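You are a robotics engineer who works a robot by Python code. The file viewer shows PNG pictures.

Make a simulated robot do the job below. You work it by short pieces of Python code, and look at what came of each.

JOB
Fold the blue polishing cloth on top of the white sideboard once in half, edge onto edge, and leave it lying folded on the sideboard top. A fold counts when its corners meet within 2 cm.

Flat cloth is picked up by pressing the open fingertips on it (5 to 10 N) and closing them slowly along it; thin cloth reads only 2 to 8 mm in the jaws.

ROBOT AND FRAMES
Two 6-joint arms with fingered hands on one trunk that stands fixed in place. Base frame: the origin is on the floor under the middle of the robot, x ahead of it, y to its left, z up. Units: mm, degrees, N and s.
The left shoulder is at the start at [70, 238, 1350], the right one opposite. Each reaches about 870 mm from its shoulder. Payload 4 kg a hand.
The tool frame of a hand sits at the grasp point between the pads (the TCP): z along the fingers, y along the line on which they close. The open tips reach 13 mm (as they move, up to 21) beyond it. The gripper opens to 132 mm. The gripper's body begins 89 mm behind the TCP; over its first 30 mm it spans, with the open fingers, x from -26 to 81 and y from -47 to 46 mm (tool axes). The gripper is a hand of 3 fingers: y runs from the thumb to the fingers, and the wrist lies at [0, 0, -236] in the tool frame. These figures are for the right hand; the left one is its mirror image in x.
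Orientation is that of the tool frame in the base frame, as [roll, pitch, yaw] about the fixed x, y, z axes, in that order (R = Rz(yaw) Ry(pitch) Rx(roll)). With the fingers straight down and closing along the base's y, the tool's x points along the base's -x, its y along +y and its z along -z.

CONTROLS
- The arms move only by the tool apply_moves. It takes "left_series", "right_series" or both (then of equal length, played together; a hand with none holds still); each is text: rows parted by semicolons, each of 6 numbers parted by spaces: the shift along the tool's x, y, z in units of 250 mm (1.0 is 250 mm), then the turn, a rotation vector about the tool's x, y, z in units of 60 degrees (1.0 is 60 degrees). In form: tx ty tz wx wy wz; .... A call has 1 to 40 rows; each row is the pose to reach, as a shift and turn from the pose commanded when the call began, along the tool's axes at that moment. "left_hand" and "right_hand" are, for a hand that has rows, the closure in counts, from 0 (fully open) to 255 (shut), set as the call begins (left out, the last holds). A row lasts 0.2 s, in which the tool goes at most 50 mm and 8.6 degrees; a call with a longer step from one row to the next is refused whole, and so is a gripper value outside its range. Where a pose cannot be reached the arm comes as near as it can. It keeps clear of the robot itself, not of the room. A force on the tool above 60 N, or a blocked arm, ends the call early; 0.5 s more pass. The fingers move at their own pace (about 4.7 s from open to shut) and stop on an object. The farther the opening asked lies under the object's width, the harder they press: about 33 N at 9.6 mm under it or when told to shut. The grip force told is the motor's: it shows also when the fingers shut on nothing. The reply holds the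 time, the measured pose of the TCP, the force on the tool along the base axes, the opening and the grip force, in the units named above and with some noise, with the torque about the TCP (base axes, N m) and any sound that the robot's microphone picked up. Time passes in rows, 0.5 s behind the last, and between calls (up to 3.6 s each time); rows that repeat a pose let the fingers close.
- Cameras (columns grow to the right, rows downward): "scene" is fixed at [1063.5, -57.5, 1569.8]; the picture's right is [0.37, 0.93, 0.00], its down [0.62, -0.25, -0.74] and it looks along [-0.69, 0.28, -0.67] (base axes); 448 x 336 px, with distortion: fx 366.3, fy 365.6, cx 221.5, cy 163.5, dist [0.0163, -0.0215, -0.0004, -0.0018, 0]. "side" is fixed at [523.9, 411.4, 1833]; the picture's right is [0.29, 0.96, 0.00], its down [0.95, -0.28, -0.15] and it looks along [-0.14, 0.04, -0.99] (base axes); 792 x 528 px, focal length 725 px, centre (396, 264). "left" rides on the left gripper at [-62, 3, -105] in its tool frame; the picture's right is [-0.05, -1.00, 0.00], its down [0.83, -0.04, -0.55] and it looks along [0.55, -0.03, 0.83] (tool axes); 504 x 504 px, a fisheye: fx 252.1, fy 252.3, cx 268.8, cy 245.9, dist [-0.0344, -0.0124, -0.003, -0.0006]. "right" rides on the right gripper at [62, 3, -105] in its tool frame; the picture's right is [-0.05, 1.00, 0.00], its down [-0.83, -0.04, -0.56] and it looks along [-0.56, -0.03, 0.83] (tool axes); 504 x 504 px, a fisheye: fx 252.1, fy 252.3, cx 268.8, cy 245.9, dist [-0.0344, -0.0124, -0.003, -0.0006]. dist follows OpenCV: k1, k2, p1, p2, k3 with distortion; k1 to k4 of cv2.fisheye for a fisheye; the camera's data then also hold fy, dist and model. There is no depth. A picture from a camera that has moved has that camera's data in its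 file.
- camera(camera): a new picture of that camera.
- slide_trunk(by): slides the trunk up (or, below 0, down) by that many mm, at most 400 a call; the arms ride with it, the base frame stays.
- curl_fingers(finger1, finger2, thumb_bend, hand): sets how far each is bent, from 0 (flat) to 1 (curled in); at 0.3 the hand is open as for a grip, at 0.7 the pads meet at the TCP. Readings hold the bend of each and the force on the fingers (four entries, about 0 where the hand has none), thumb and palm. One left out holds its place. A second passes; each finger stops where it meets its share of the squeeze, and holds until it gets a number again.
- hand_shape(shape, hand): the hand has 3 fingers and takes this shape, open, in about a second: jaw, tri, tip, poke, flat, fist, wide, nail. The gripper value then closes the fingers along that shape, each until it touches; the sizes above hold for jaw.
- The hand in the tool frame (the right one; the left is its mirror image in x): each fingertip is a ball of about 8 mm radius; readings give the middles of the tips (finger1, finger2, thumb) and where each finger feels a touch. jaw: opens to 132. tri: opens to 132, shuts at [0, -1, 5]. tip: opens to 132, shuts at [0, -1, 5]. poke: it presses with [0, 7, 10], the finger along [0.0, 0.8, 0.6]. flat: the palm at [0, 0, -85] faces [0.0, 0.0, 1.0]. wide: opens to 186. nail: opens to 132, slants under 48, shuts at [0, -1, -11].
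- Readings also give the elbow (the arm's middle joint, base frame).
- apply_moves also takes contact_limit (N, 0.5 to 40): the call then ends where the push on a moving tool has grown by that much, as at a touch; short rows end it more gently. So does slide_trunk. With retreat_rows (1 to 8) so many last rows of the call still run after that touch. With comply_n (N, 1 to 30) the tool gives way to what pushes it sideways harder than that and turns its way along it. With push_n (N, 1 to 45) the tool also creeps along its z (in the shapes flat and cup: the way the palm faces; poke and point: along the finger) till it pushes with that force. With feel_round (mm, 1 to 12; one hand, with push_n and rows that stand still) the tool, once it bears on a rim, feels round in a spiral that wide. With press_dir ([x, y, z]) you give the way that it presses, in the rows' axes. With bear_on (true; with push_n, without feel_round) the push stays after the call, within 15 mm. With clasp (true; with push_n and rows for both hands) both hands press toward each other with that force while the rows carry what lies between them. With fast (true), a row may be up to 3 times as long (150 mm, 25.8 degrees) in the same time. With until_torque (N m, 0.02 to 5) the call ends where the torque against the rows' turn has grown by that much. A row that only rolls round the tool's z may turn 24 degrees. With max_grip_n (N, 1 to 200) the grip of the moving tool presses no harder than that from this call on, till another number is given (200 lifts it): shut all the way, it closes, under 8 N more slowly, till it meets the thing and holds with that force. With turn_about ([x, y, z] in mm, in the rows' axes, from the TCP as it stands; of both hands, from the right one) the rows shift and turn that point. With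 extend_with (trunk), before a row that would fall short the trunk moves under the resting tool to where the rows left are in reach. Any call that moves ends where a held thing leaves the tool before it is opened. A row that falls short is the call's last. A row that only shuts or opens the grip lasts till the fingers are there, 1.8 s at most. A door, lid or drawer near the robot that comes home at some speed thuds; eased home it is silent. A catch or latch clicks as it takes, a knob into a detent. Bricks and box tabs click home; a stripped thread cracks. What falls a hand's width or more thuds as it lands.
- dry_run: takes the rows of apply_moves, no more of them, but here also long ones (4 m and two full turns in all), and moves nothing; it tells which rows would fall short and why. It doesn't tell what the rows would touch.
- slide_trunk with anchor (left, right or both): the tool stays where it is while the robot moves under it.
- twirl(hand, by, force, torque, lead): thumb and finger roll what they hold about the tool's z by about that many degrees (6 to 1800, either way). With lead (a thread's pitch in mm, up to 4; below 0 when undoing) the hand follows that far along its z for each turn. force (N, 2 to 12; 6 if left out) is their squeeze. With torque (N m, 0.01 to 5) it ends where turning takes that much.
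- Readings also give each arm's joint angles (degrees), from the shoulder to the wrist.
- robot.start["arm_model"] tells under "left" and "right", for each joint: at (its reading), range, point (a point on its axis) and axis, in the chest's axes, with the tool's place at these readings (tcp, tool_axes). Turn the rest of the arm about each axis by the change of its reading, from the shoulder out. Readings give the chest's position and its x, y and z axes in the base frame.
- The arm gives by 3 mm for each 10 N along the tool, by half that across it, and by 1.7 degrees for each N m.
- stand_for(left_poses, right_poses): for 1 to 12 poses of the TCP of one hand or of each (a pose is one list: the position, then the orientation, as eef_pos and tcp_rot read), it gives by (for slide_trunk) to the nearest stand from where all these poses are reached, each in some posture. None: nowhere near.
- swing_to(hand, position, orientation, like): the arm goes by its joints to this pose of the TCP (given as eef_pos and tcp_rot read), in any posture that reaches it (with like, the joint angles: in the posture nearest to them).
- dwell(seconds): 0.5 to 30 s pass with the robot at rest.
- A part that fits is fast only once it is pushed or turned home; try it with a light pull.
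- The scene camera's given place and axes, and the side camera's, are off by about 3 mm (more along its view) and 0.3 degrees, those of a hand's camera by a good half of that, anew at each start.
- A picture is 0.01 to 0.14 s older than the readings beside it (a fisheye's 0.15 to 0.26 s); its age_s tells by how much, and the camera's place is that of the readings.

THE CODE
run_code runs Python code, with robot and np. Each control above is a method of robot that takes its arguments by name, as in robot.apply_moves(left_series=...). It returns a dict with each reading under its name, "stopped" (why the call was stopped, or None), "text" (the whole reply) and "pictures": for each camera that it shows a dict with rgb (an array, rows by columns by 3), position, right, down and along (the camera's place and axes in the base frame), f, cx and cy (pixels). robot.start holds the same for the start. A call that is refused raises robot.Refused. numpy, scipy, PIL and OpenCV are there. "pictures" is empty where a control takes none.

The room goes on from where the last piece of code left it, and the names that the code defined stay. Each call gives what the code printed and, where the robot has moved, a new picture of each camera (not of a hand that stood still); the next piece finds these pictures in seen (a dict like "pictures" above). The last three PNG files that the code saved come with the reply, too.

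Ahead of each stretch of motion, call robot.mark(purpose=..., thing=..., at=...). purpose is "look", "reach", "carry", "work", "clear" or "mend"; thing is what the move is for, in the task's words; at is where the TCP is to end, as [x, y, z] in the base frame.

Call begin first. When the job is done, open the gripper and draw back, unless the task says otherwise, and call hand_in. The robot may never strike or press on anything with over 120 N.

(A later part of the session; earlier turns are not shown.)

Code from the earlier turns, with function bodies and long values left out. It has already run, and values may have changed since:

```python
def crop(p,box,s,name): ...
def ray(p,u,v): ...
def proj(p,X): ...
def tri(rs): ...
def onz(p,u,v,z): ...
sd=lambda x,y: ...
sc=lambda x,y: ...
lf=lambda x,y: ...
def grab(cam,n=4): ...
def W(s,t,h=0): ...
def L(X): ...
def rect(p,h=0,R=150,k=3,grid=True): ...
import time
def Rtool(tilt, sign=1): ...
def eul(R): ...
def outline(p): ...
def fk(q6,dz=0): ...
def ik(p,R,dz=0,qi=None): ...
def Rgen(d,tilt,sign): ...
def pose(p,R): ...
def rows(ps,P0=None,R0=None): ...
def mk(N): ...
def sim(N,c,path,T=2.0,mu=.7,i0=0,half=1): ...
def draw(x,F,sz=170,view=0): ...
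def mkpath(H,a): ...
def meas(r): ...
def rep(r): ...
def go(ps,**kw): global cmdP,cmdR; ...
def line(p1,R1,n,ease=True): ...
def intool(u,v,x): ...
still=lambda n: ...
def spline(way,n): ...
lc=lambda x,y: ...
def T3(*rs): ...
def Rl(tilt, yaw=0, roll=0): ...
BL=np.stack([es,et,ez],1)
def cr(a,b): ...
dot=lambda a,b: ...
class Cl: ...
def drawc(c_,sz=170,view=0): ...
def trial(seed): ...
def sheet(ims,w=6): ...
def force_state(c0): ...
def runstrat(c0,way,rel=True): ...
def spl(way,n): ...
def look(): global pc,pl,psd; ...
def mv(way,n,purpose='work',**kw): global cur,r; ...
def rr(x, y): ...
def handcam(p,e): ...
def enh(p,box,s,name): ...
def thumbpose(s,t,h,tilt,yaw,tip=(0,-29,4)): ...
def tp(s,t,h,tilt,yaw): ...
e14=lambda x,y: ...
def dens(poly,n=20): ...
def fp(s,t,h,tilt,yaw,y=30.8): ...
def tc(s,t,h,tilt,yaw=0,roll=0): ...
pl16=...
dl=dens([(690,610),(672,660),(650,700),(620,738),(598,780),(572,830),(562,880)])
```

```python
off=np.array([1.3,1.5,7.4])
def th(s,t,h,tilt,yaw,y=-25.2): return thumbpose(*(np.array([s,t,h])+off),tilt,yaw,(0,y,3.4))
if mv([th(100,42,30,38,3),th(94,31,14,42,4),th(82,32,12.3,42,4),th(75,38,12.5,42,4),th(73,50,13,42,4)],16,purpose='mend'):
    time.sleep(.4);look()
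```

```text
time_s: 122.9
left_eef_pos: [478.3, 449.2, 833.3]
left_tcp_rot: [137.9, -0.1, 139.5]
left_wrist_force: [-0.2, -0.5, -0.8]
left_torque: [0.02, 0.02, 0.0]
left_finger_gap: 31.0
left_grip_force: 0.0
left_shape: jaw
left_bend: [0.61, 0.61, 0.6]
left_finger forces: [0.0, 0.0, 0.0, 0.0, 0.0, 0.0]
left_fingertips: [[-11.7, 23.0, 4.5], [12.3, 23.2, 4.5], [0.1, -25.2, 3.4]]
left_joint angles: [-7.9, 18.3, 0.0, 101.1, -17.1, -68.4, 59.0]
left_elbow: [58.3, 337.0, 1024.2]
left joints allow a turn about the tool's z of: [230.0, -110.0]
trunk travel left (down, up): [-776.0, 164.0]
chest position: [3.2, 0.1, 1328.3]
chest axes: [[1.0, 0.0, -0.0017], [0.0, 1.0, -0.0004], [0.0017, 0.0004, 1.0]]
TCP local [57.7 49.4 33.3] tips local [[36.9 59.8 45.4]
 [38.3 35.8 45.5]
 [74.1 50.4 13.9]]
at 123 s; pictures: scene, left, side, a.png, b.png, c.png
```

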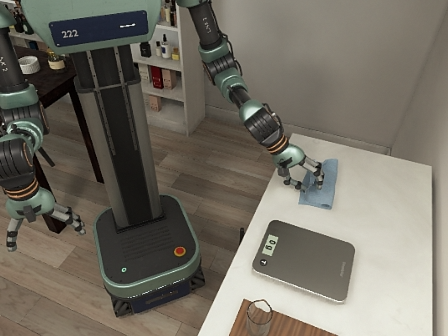

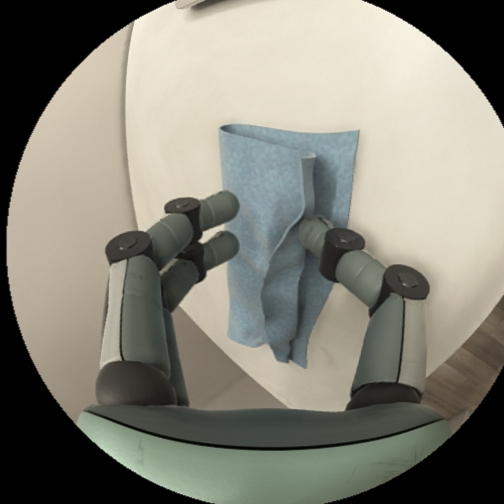

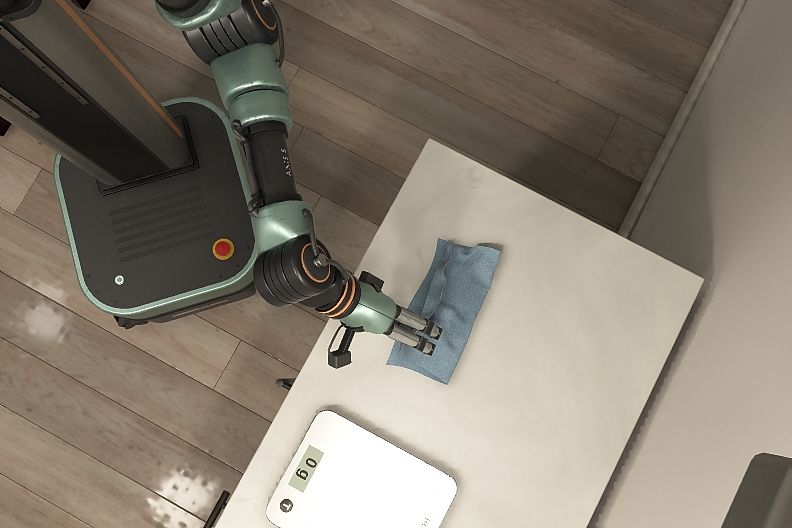

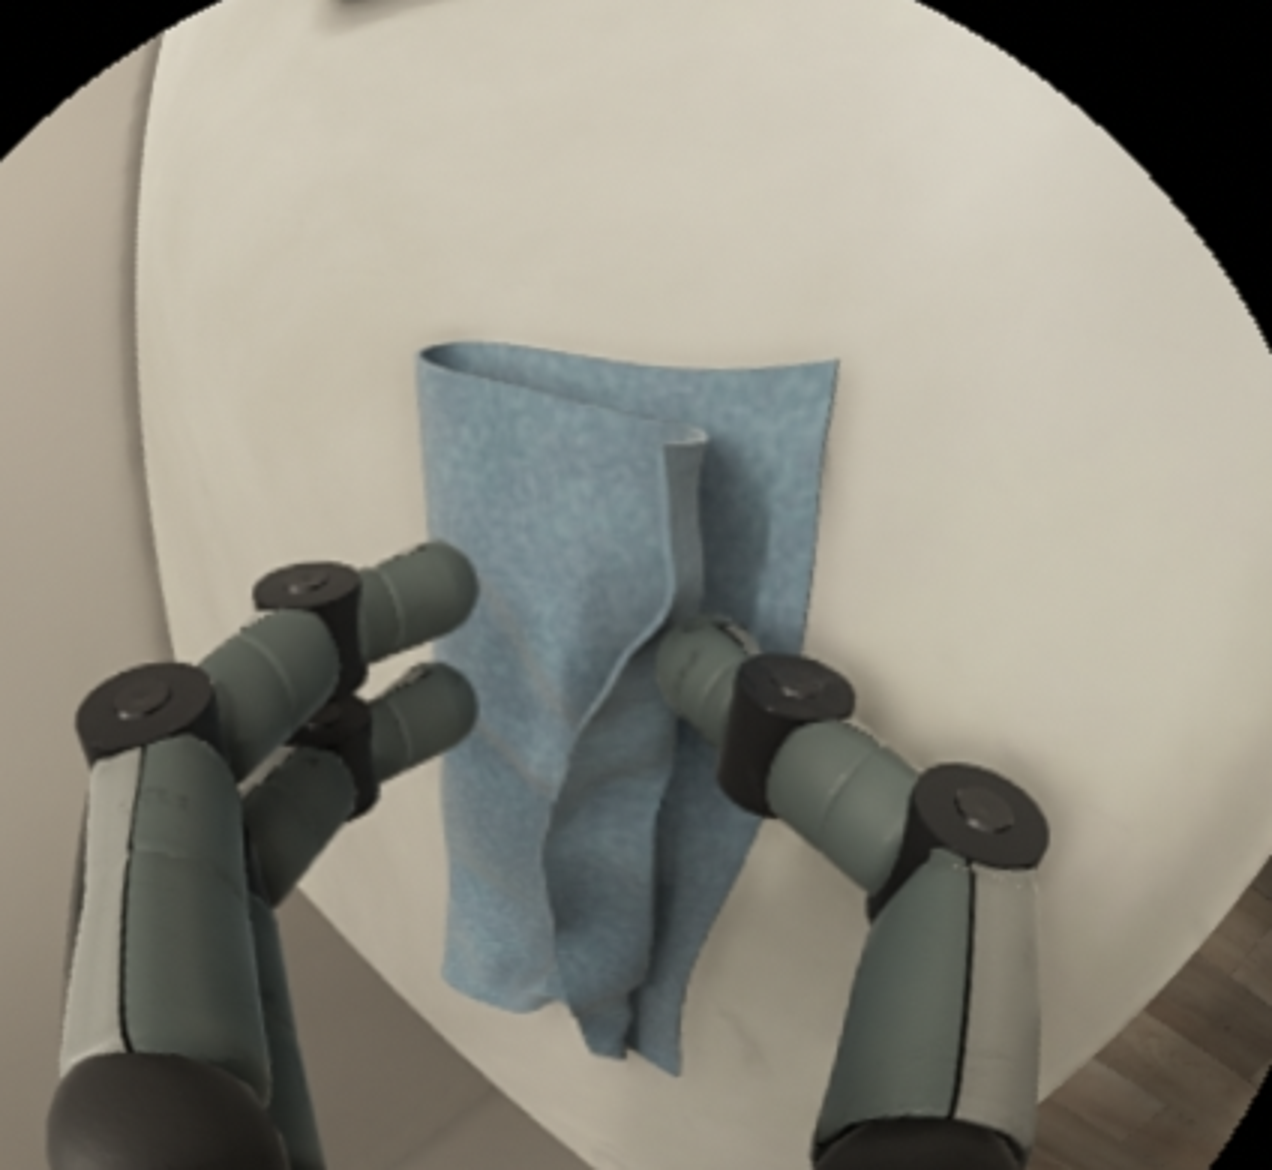

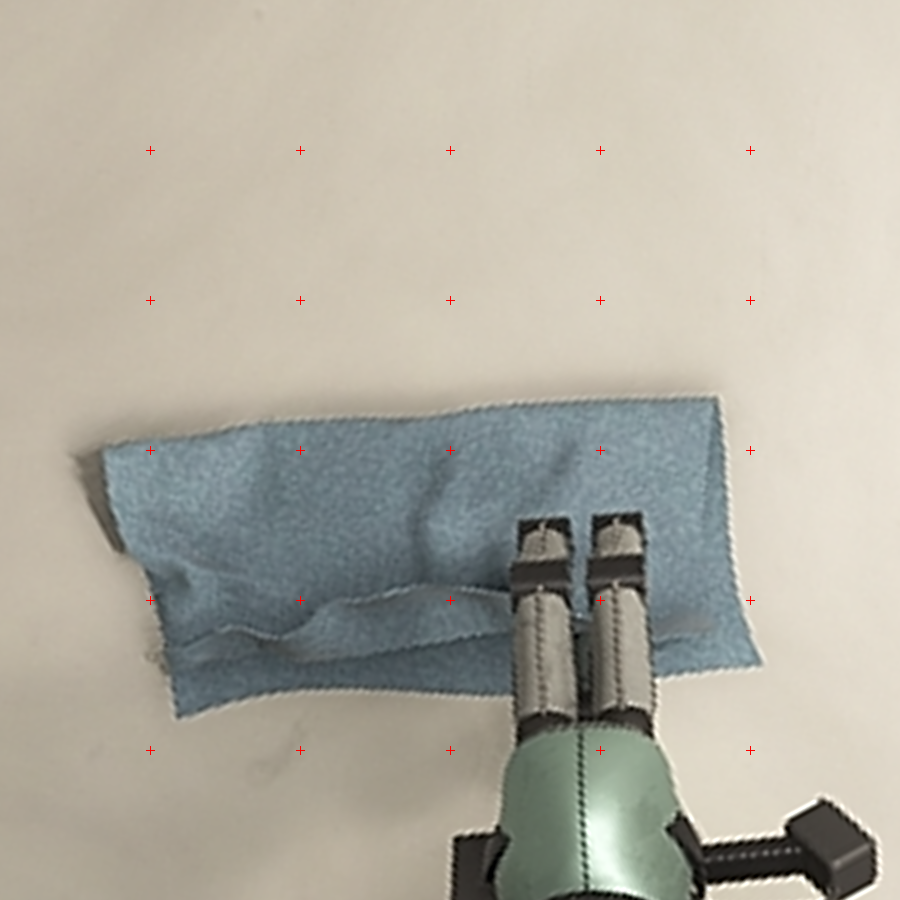

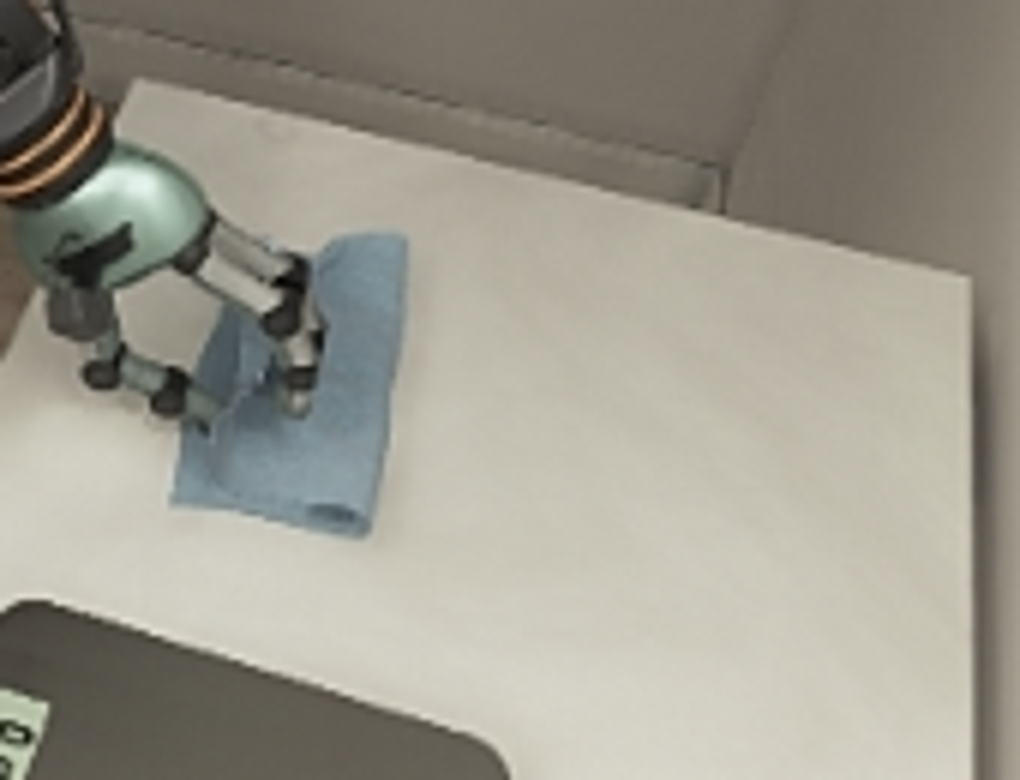

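```python
pl17=pl
ps=[]
for a in np.arange(1,7)/6:
    w=th(73-1*a,50+7*a,13-1.2*a,42-17*a,4,y=-25.2+19.2*a);ps.append((W(*w[:3]),BL@Rl(*w[3:])))
robot.mark(purpose='mend',thing='blue polishing cloth',at=[float(x) for x in ps[-1][0]])
r=go(ps,left_hand=255,max_grip_n=8);cur=w
time.sleep(.6);look()
```

```text
time_s: 124.7
left_eef_pos: [477.9, 435.7, 818.7]
left_tcp_rot: [154.7, 0.0, 139.5]
left_wrist_force: [-0.6, 0.1, 2.0]
left_torque: [-0.01, 0.0, 0.0]
left_finger_gap: 0.0
left_grip_force: 0.6
left_shape: jaw
left_bend: [0.71, 0.71, 0.7]
left_finger forces: [0.0, 0.0, 0.0, 0.0, 0.0, 0.1]
left_fingertips: [[-12.4, 4.2, 6.0], [12.0, 5.5, 6.7], [0.1, -8.8, 5.6]]
left_joint angles: [-1.5, 22.9, 0.0, 97.2, 2.9, -79.5, 53.3]
left_elbow: [90.9, 361.6, 1037.1]
left joints allow a turn about the tool's z of: [220.0, -120.0]
trunk travel left (down, up): [-776.0, 164.0]
chest position: [3.5, 0.3, 1328.3]
chest axes: [[1.0, 0.0, -0.002], [0.0, 1.0, -0.0005], [0.002, 0.0005, 1.0]]
TCP local [67.6 58.6 18.7] tips local [[60.4 70.5 15.1]
 [60.6 46.1 15. ]
 [73.2 58.9  9.9]]
at 126 s; pictures: scene, left, side, a.png, b.png, c.png
```

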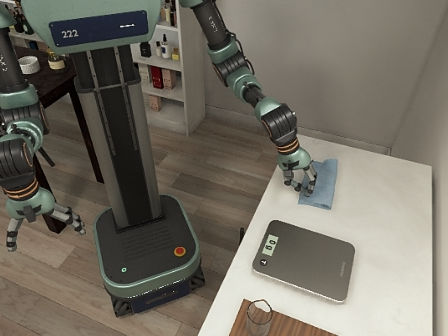

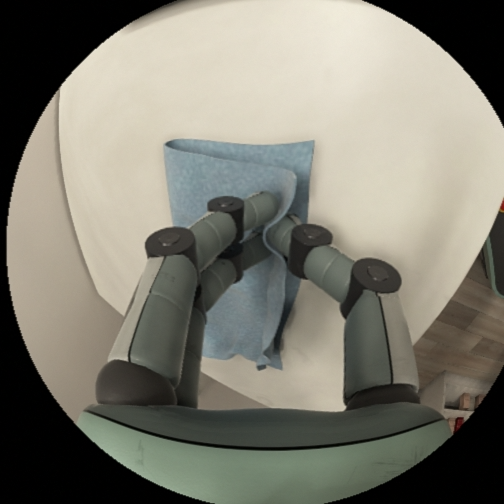

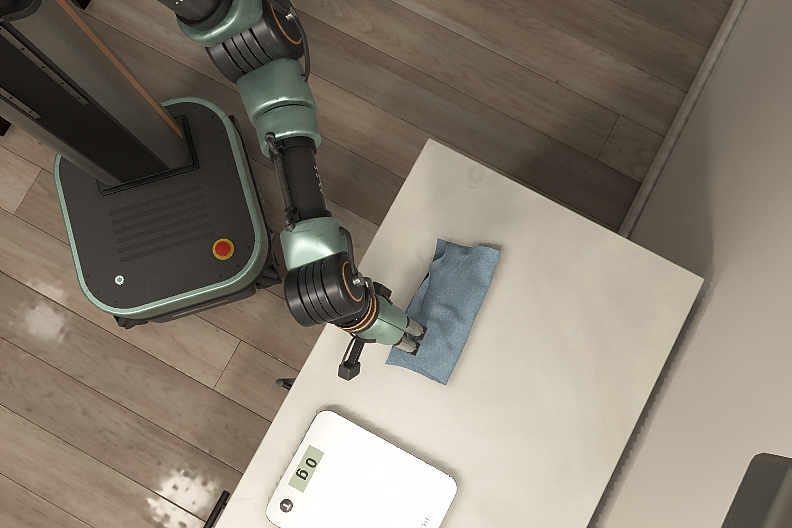

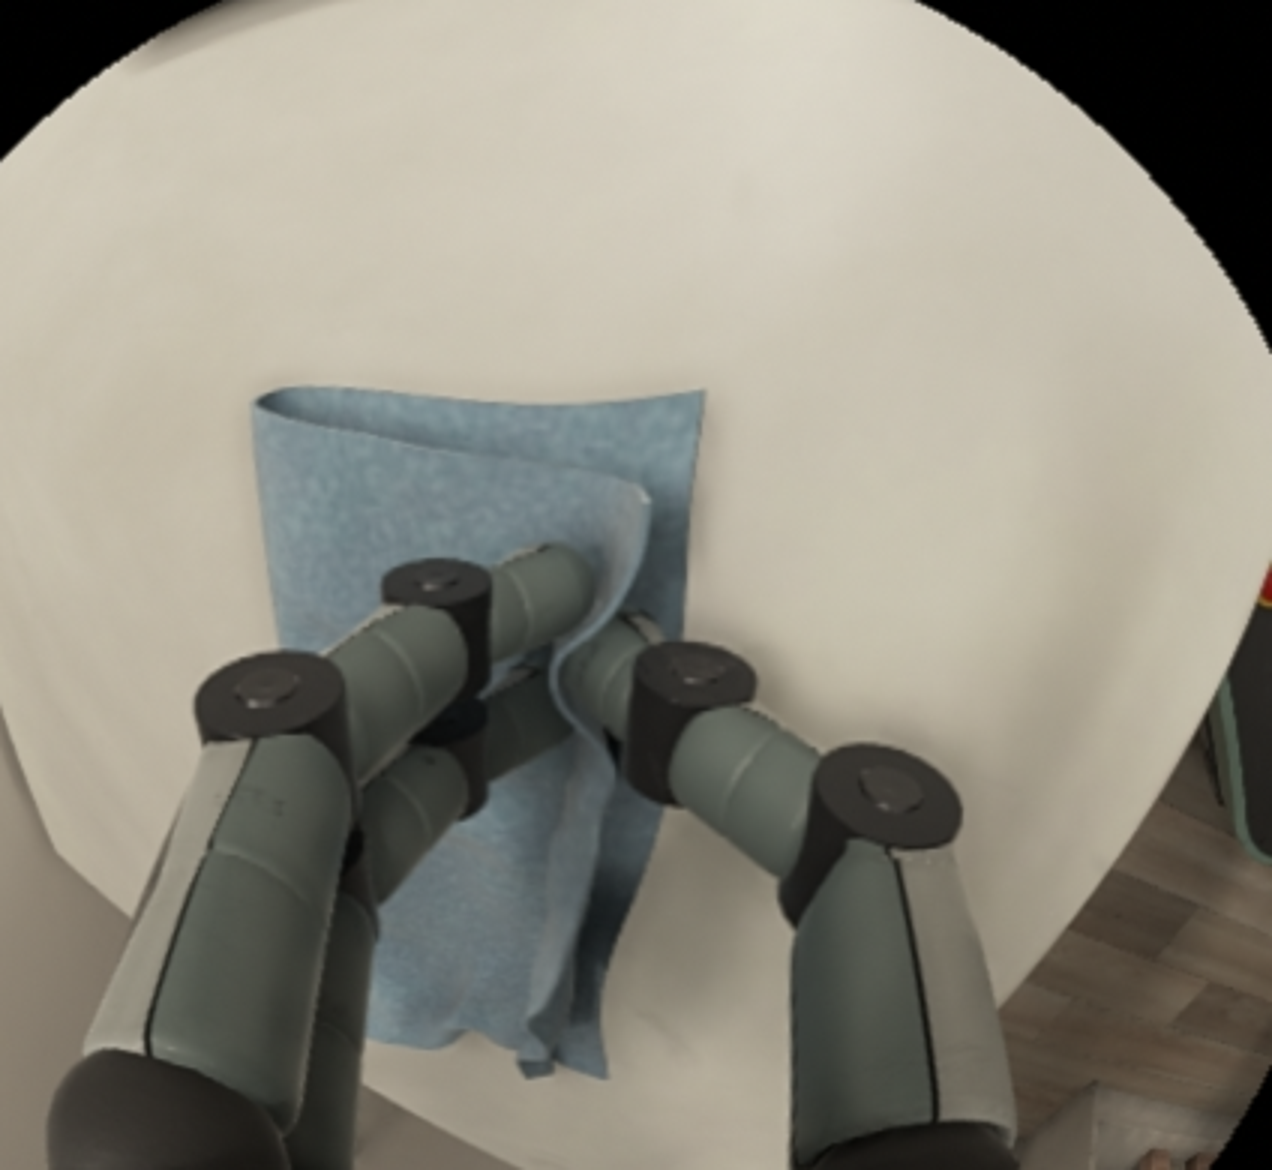

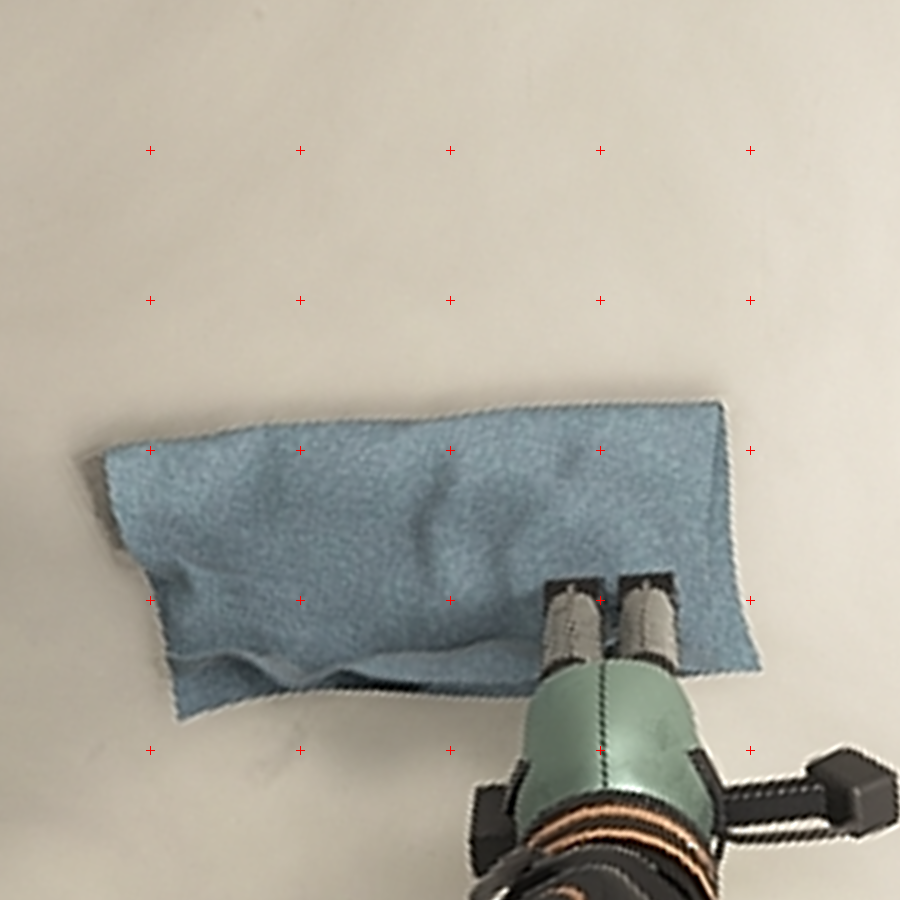

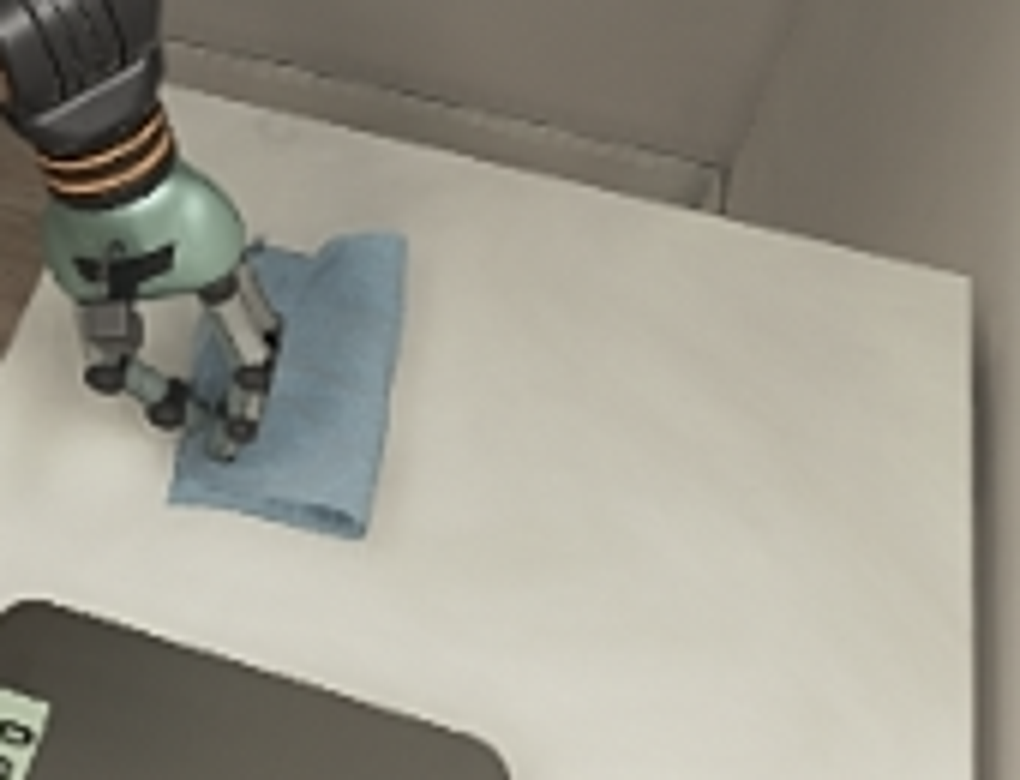

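```python
c0=np.array(cur)
if mv([tuple(c0+[-1,3,7,6,0,0]),tuple(c0+[-1,14,7,23,0,0])],8,purpose='mend'):
    time.sleep(.6);look()
```

```text
time_s: 132.0
left_eef_pos: [488.1, 425.7, 824.8]
left_tcp_rot: [132.1, -0.1, 139.5]
left_wrist_force: [0.0, 0.0, 1.1]
left_torque: [0.03, 0.03, -0.02]
left_finger_gap: 0.0
left_grip_force: 8.0
left_shape: jaw
left_bend: [0.71, 0.71, 0.7]
left_finger forces: [0.0, 0.0, 0.1, 0.0, 0.0, 0.0]
left_fingertips: [[-12.0, 3.9, 7.1], [12.2, 4.6, 6.4], [0.4, -8.0, 5.1]]
left_joint angles: [-7.9, 10.4, 0.0, 98.3, -30.3, -62.3, 61.3]
left_elbow: [56.7, 293.7, 1012.0]
left joints allow a turn about the tool's z of: [230.0, -110.0]
trunk travel left (down, up): [-776.0, 164.0]
chest position: [3.1, -0.1, 1328.3]
chest axes: [[1.0, 0.0, -0.0016], [0.0, 1.0, -0.0002], [0.0016, 0.0002, 1.0]]
TCP local [67.6 72.9 24.8] tips local [[58.9 84.3 22.9]
 [60.6 60.2 23.9]
 [69.2 72.6 15.4]]
at 133 s; pictures: scene, left, side, a.png, b.png, c.png
```

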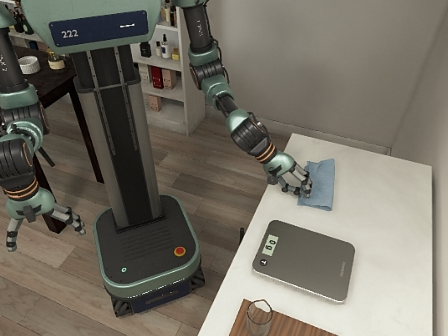

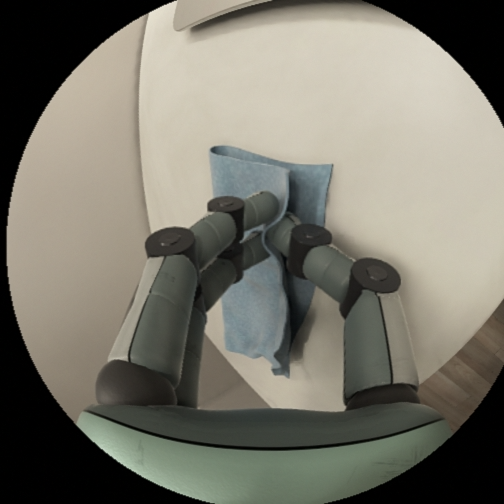

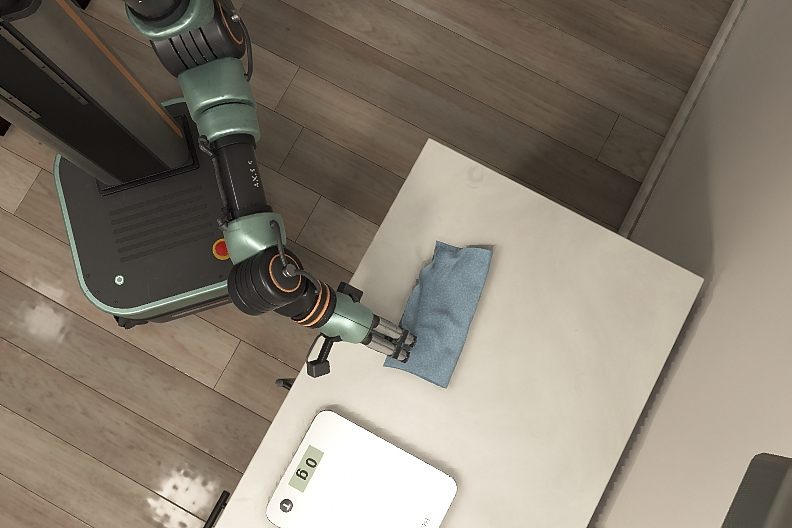

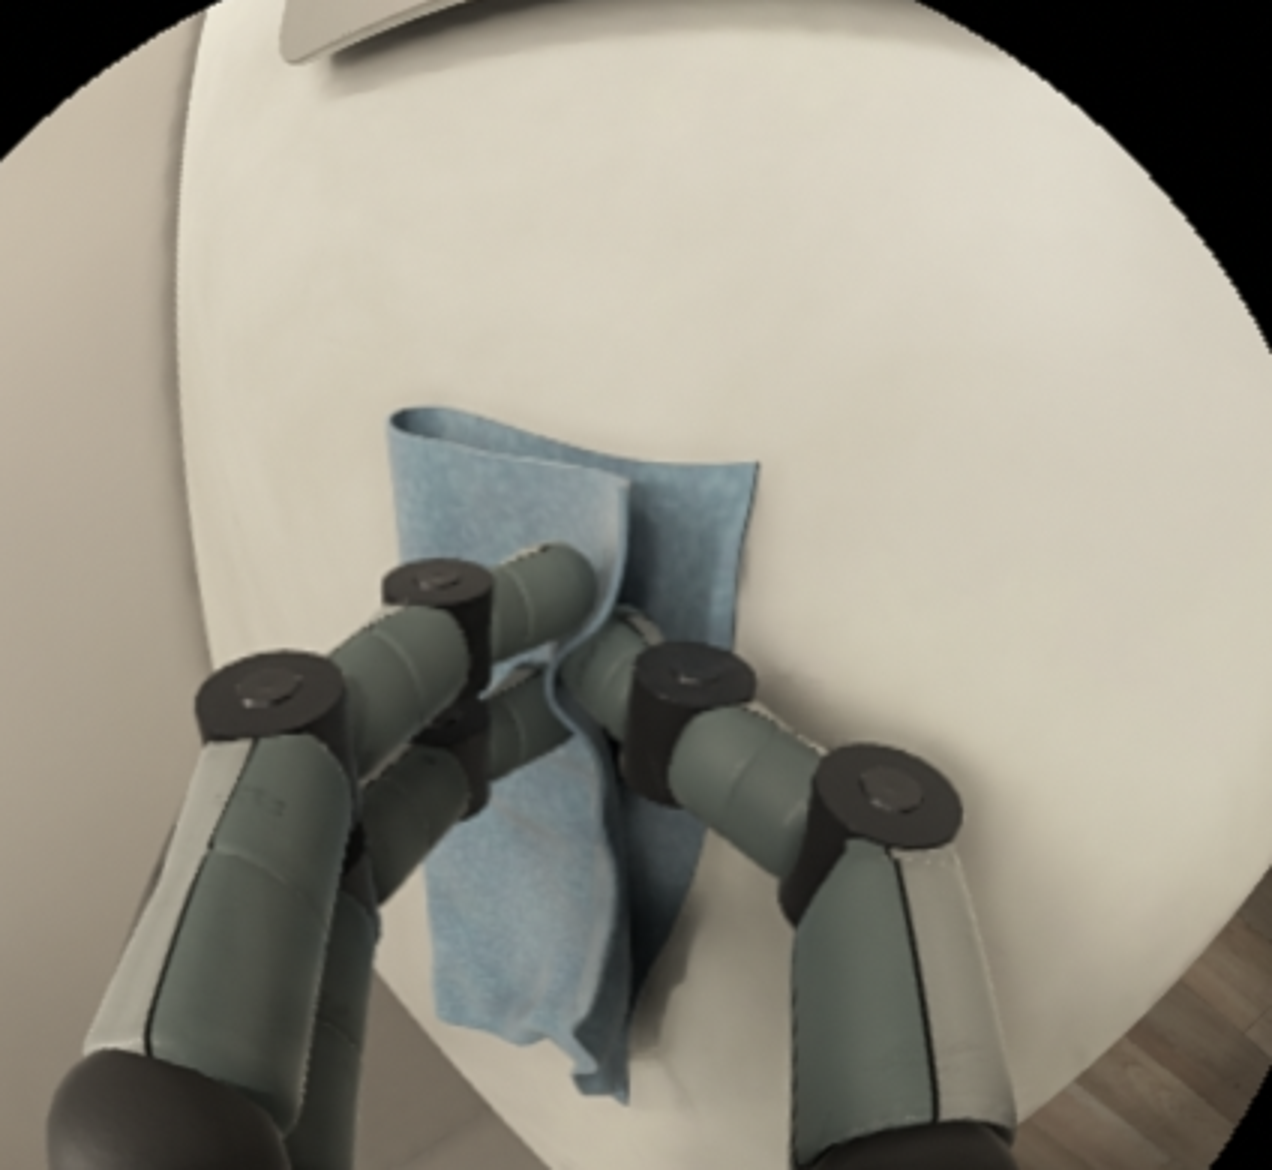

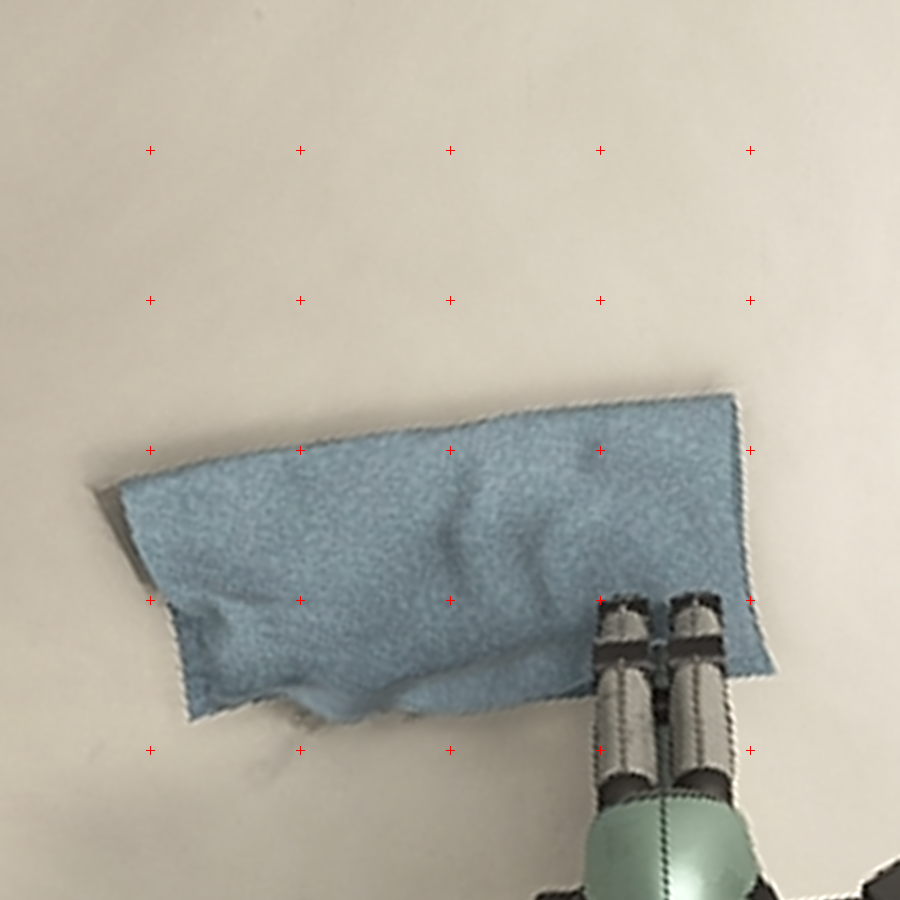

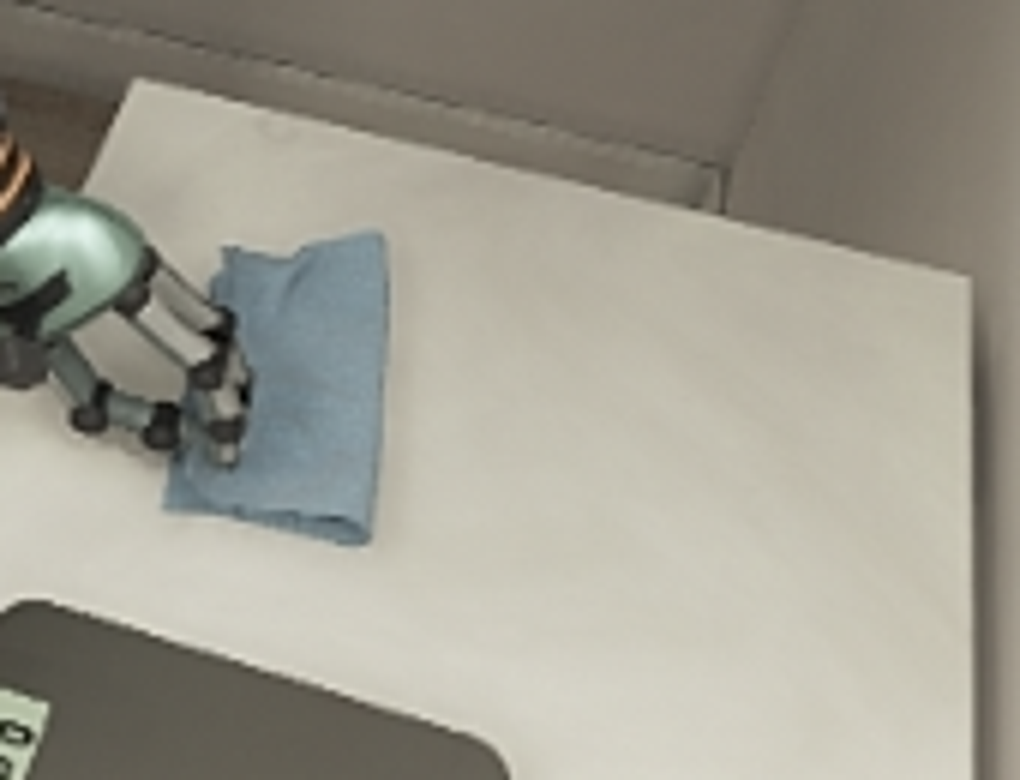

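```python
print('Bfold now',T3(rr(123,487),ray(pc,*sc(383,232))),'before',T3(rr(105,448),ray(pc,*sc(405,235))))
print('A',T3(rr(191,720),ray(pc,*sc(221,246))),T3(rr(191,720),ray(pl,*lc(628,1105))),'D',L(onz(pl,*lc(758,461),800.5)))
print('C',[L(onz(pl,*lc(628,483),800+h)) for h in (15,20,25)])
enh(grab('side',8),(378,228,508,393),7,'a.png');enh(grab('scene',10),(292,152,345,215),16,'b.png');enh(grab('left',6),(210,290,310,390),10,'c.png')
```

```text
Bfold now (array([  14.7, -104.9,   22.1]), [1.6, 1.6]) before (array([   2.7, -111.5,   18.5]), [2.6, 2.6])
A (array([ 91.9, -86.5,   1.4]), [1.8, 1.8]) (array([ 91.7, -87.1,   1.1]), [1.6, 1.6]) D [ 78.7 108.9   0.5]
C [array([ 65.8, 102.6,  15. ]), array([ 70.2, 104.9,  20. ]), array([ 74.6, 107.1,  25. ])]
at 140 s; pictures: a.png, b.png, c.png
```

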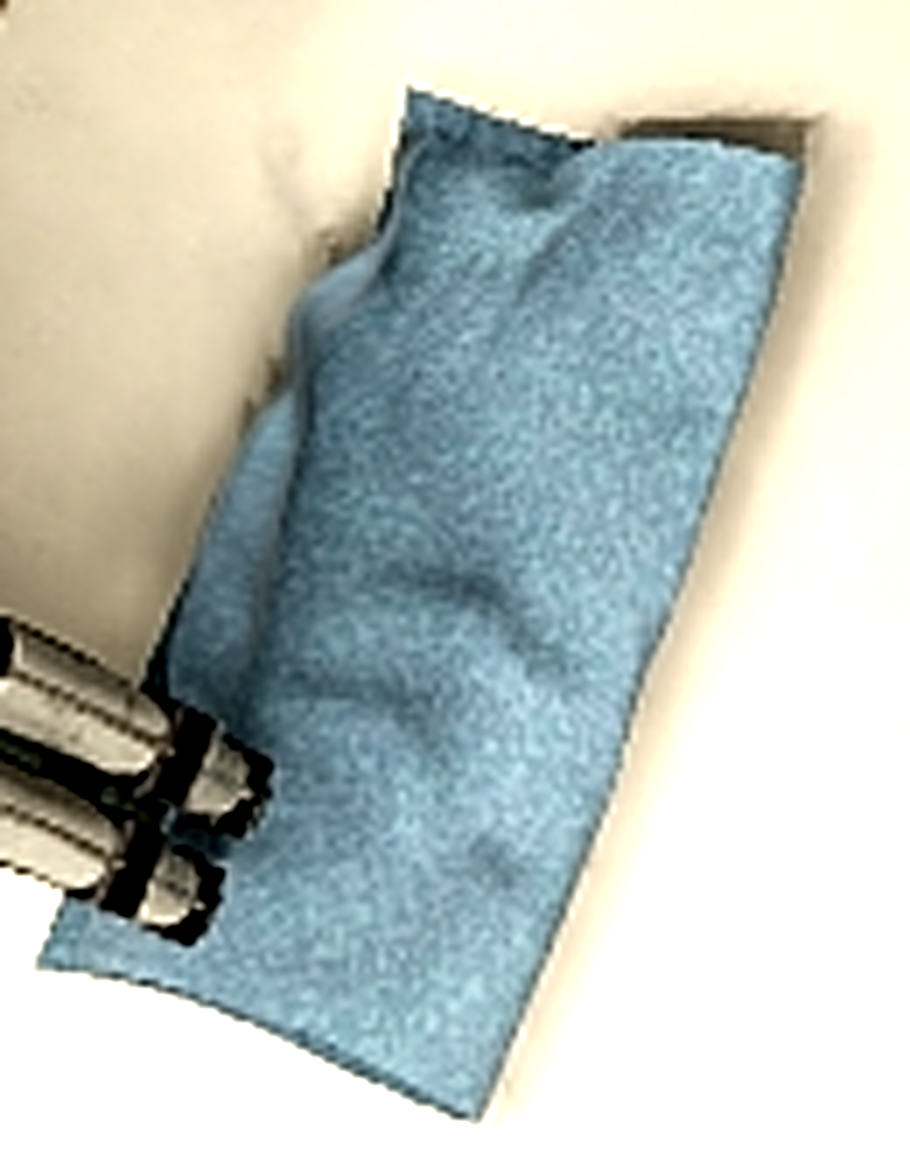

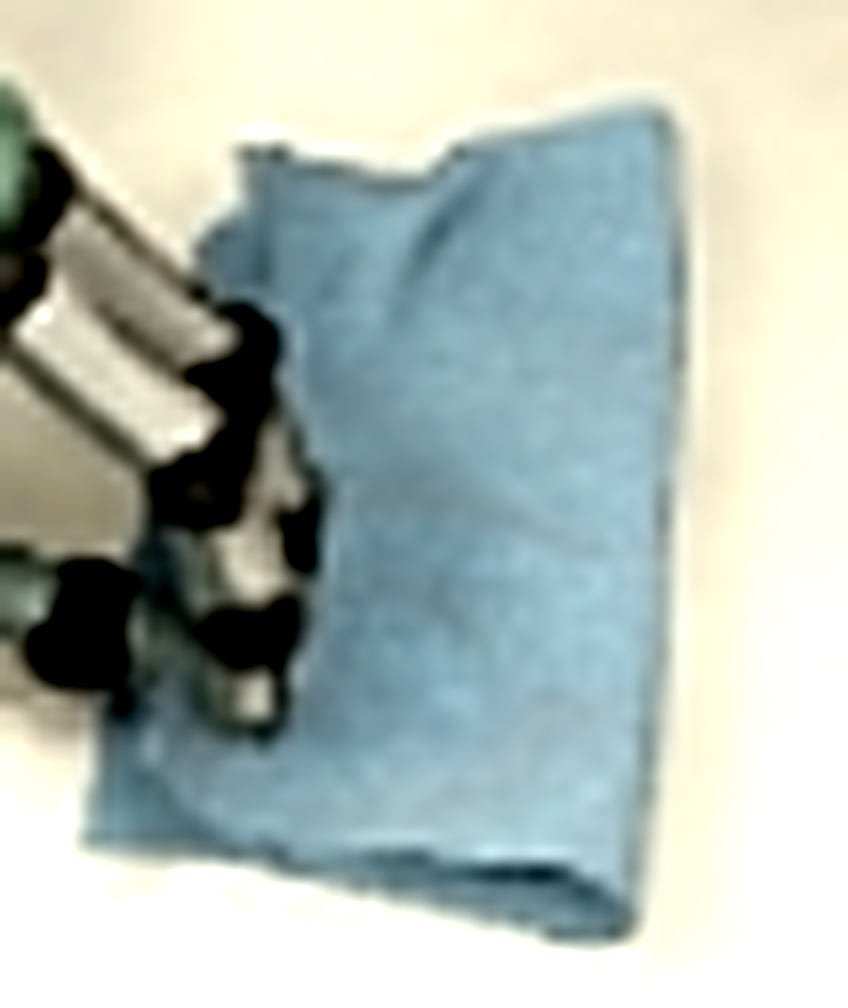

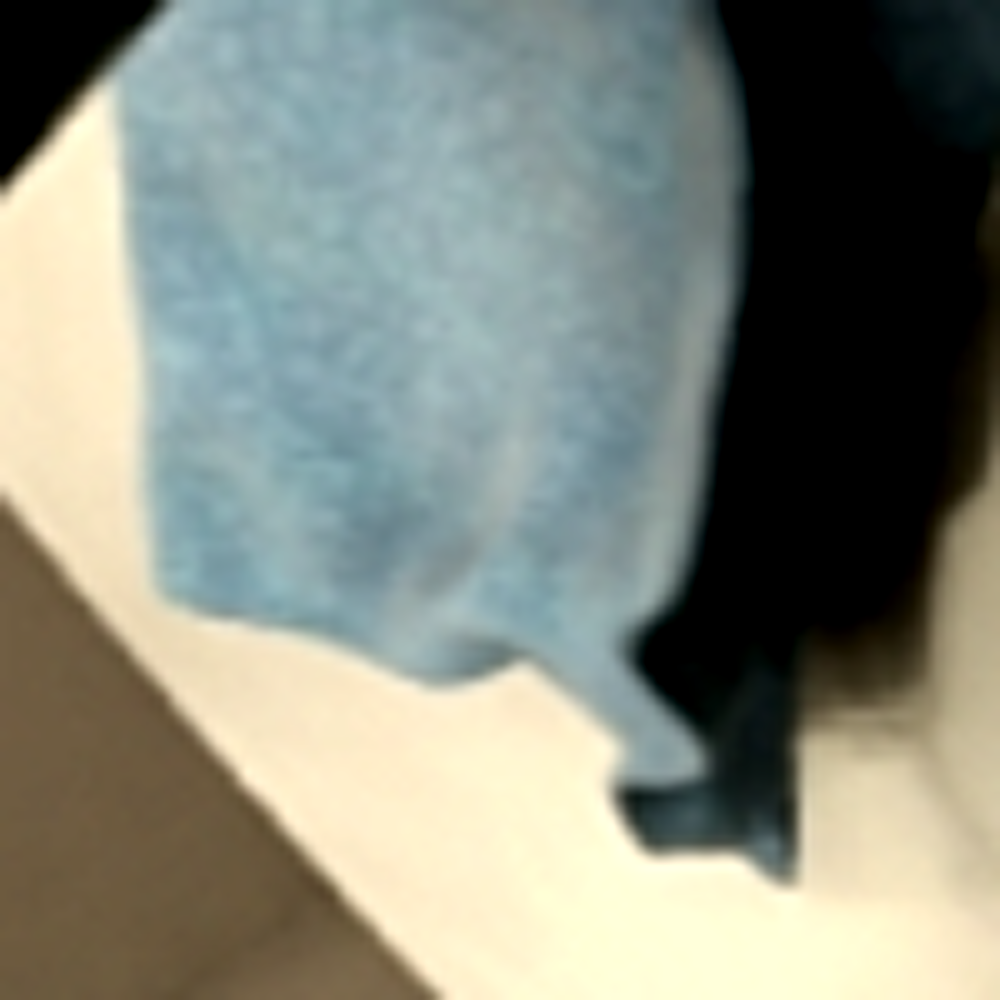

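```python
c0=np.array(cur)
if mv([tuple(c0+[0,0,5,0,0,0])],4,purpose='mend',left_hand=222):
    if mv([tuple(c0+[24,1,7,-1,0,0]),tc(106,58,52,36,4),tc(96,15,66,16,5),tc(84,-20,66,4,6)],15,purpose='mend'):
        time.sleep(.8);look();pl18=pl
```

```text
time_s: 144.5
left_eef_pos: [488.0, 426.3, 829.3]
left_tcp_rot: [132.2, 0.0, 139.5]
left_wrist_force: [-0.6, -0.2, -1.2]
left_torque: [0.02, 0.02, -0.02]
left_finger_gap: 17.5
left_grip_force: 0.1
left_shape: jaw
left_bend: [0.65, 0.65, 0.65]
left_finger forces: [0.1, 0.0, 0.0, 0.0, 0.1, 0.0]
left_fingertips: [[-12.2, 16.8, 4.7], [11.9, 17.1, 5.1], [-0.9, -18.2, 4.2]]
left_joint angles: [-8.0, 10.7, 0.0, 99.2, -29.8, -63.1, 60.9]
left_elbow: [55.7, 298.3, 1010.8]
left joints allow a turn about the tool's z of: [230.0, -110.0]
trunk travel left (down, up): [-776.0, 164.0]
chest position: [3.2, -0.0, 1328.3]
chest axes: [[1.0, 0.0, -0.0017], [0.0, 1.0, -0.0003], [0.0017, 0.0003, 1.0]]
TCP local [67.3 72.4 29.3] tips local [[51.7 83.5 38.6]
 [52.8 59.5 38.5]
 [76.3 73.9 13. ]]
time_s: 148.3
left_eef_pos: [410.6, 477.2, 866.0]
left_tcp_rot: [176.0, -0.1, 141.8]
left_wrist_force: [-0.5, -0.8, 0.0]
left_torque: [0.03, -0.04, 0.03]
left_finger_gap: 17.3
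left_grip_force: 0.0
left_shape: jaw
left_bend: [0.65, 0.65, 0.65]
left_finger forces: [0.0, 0.0, 0.0, 0.0, 0.0, 0.0]
left_fingertips: [[-12.2, 16.8, 4.7], [11.9, 17.1, 5.1], [-0.9, -18.2, 4.2]]
left_joint angles: [-4.7, 48.8, 0.0, 98.9, 45.2, -89.1, 58.4]
left_elbow: [85.9, 479.3, 1117.5]
left joints allow a turn about the tool's z of: [230.0, -110.0]
trunk travel left (down, up): [-776.0, 164.0]
chest position: [2.2, 1.0, 1329.1]
chest axes: [[1.0, 0.0, -0.0017], [0.0, 1.0, -0.0008], [0.0017, 0.0008, 1.0]]
TCP local [ 85.  -18.5  66. ] tips local [[ 66.7  -8.3  62.5]
 [ 69.  -32.3  62.1]
 [102.7 -15.7  60.5]]
at 148 s; pictures: scene, left, side, a.png, b.png, c.png
```

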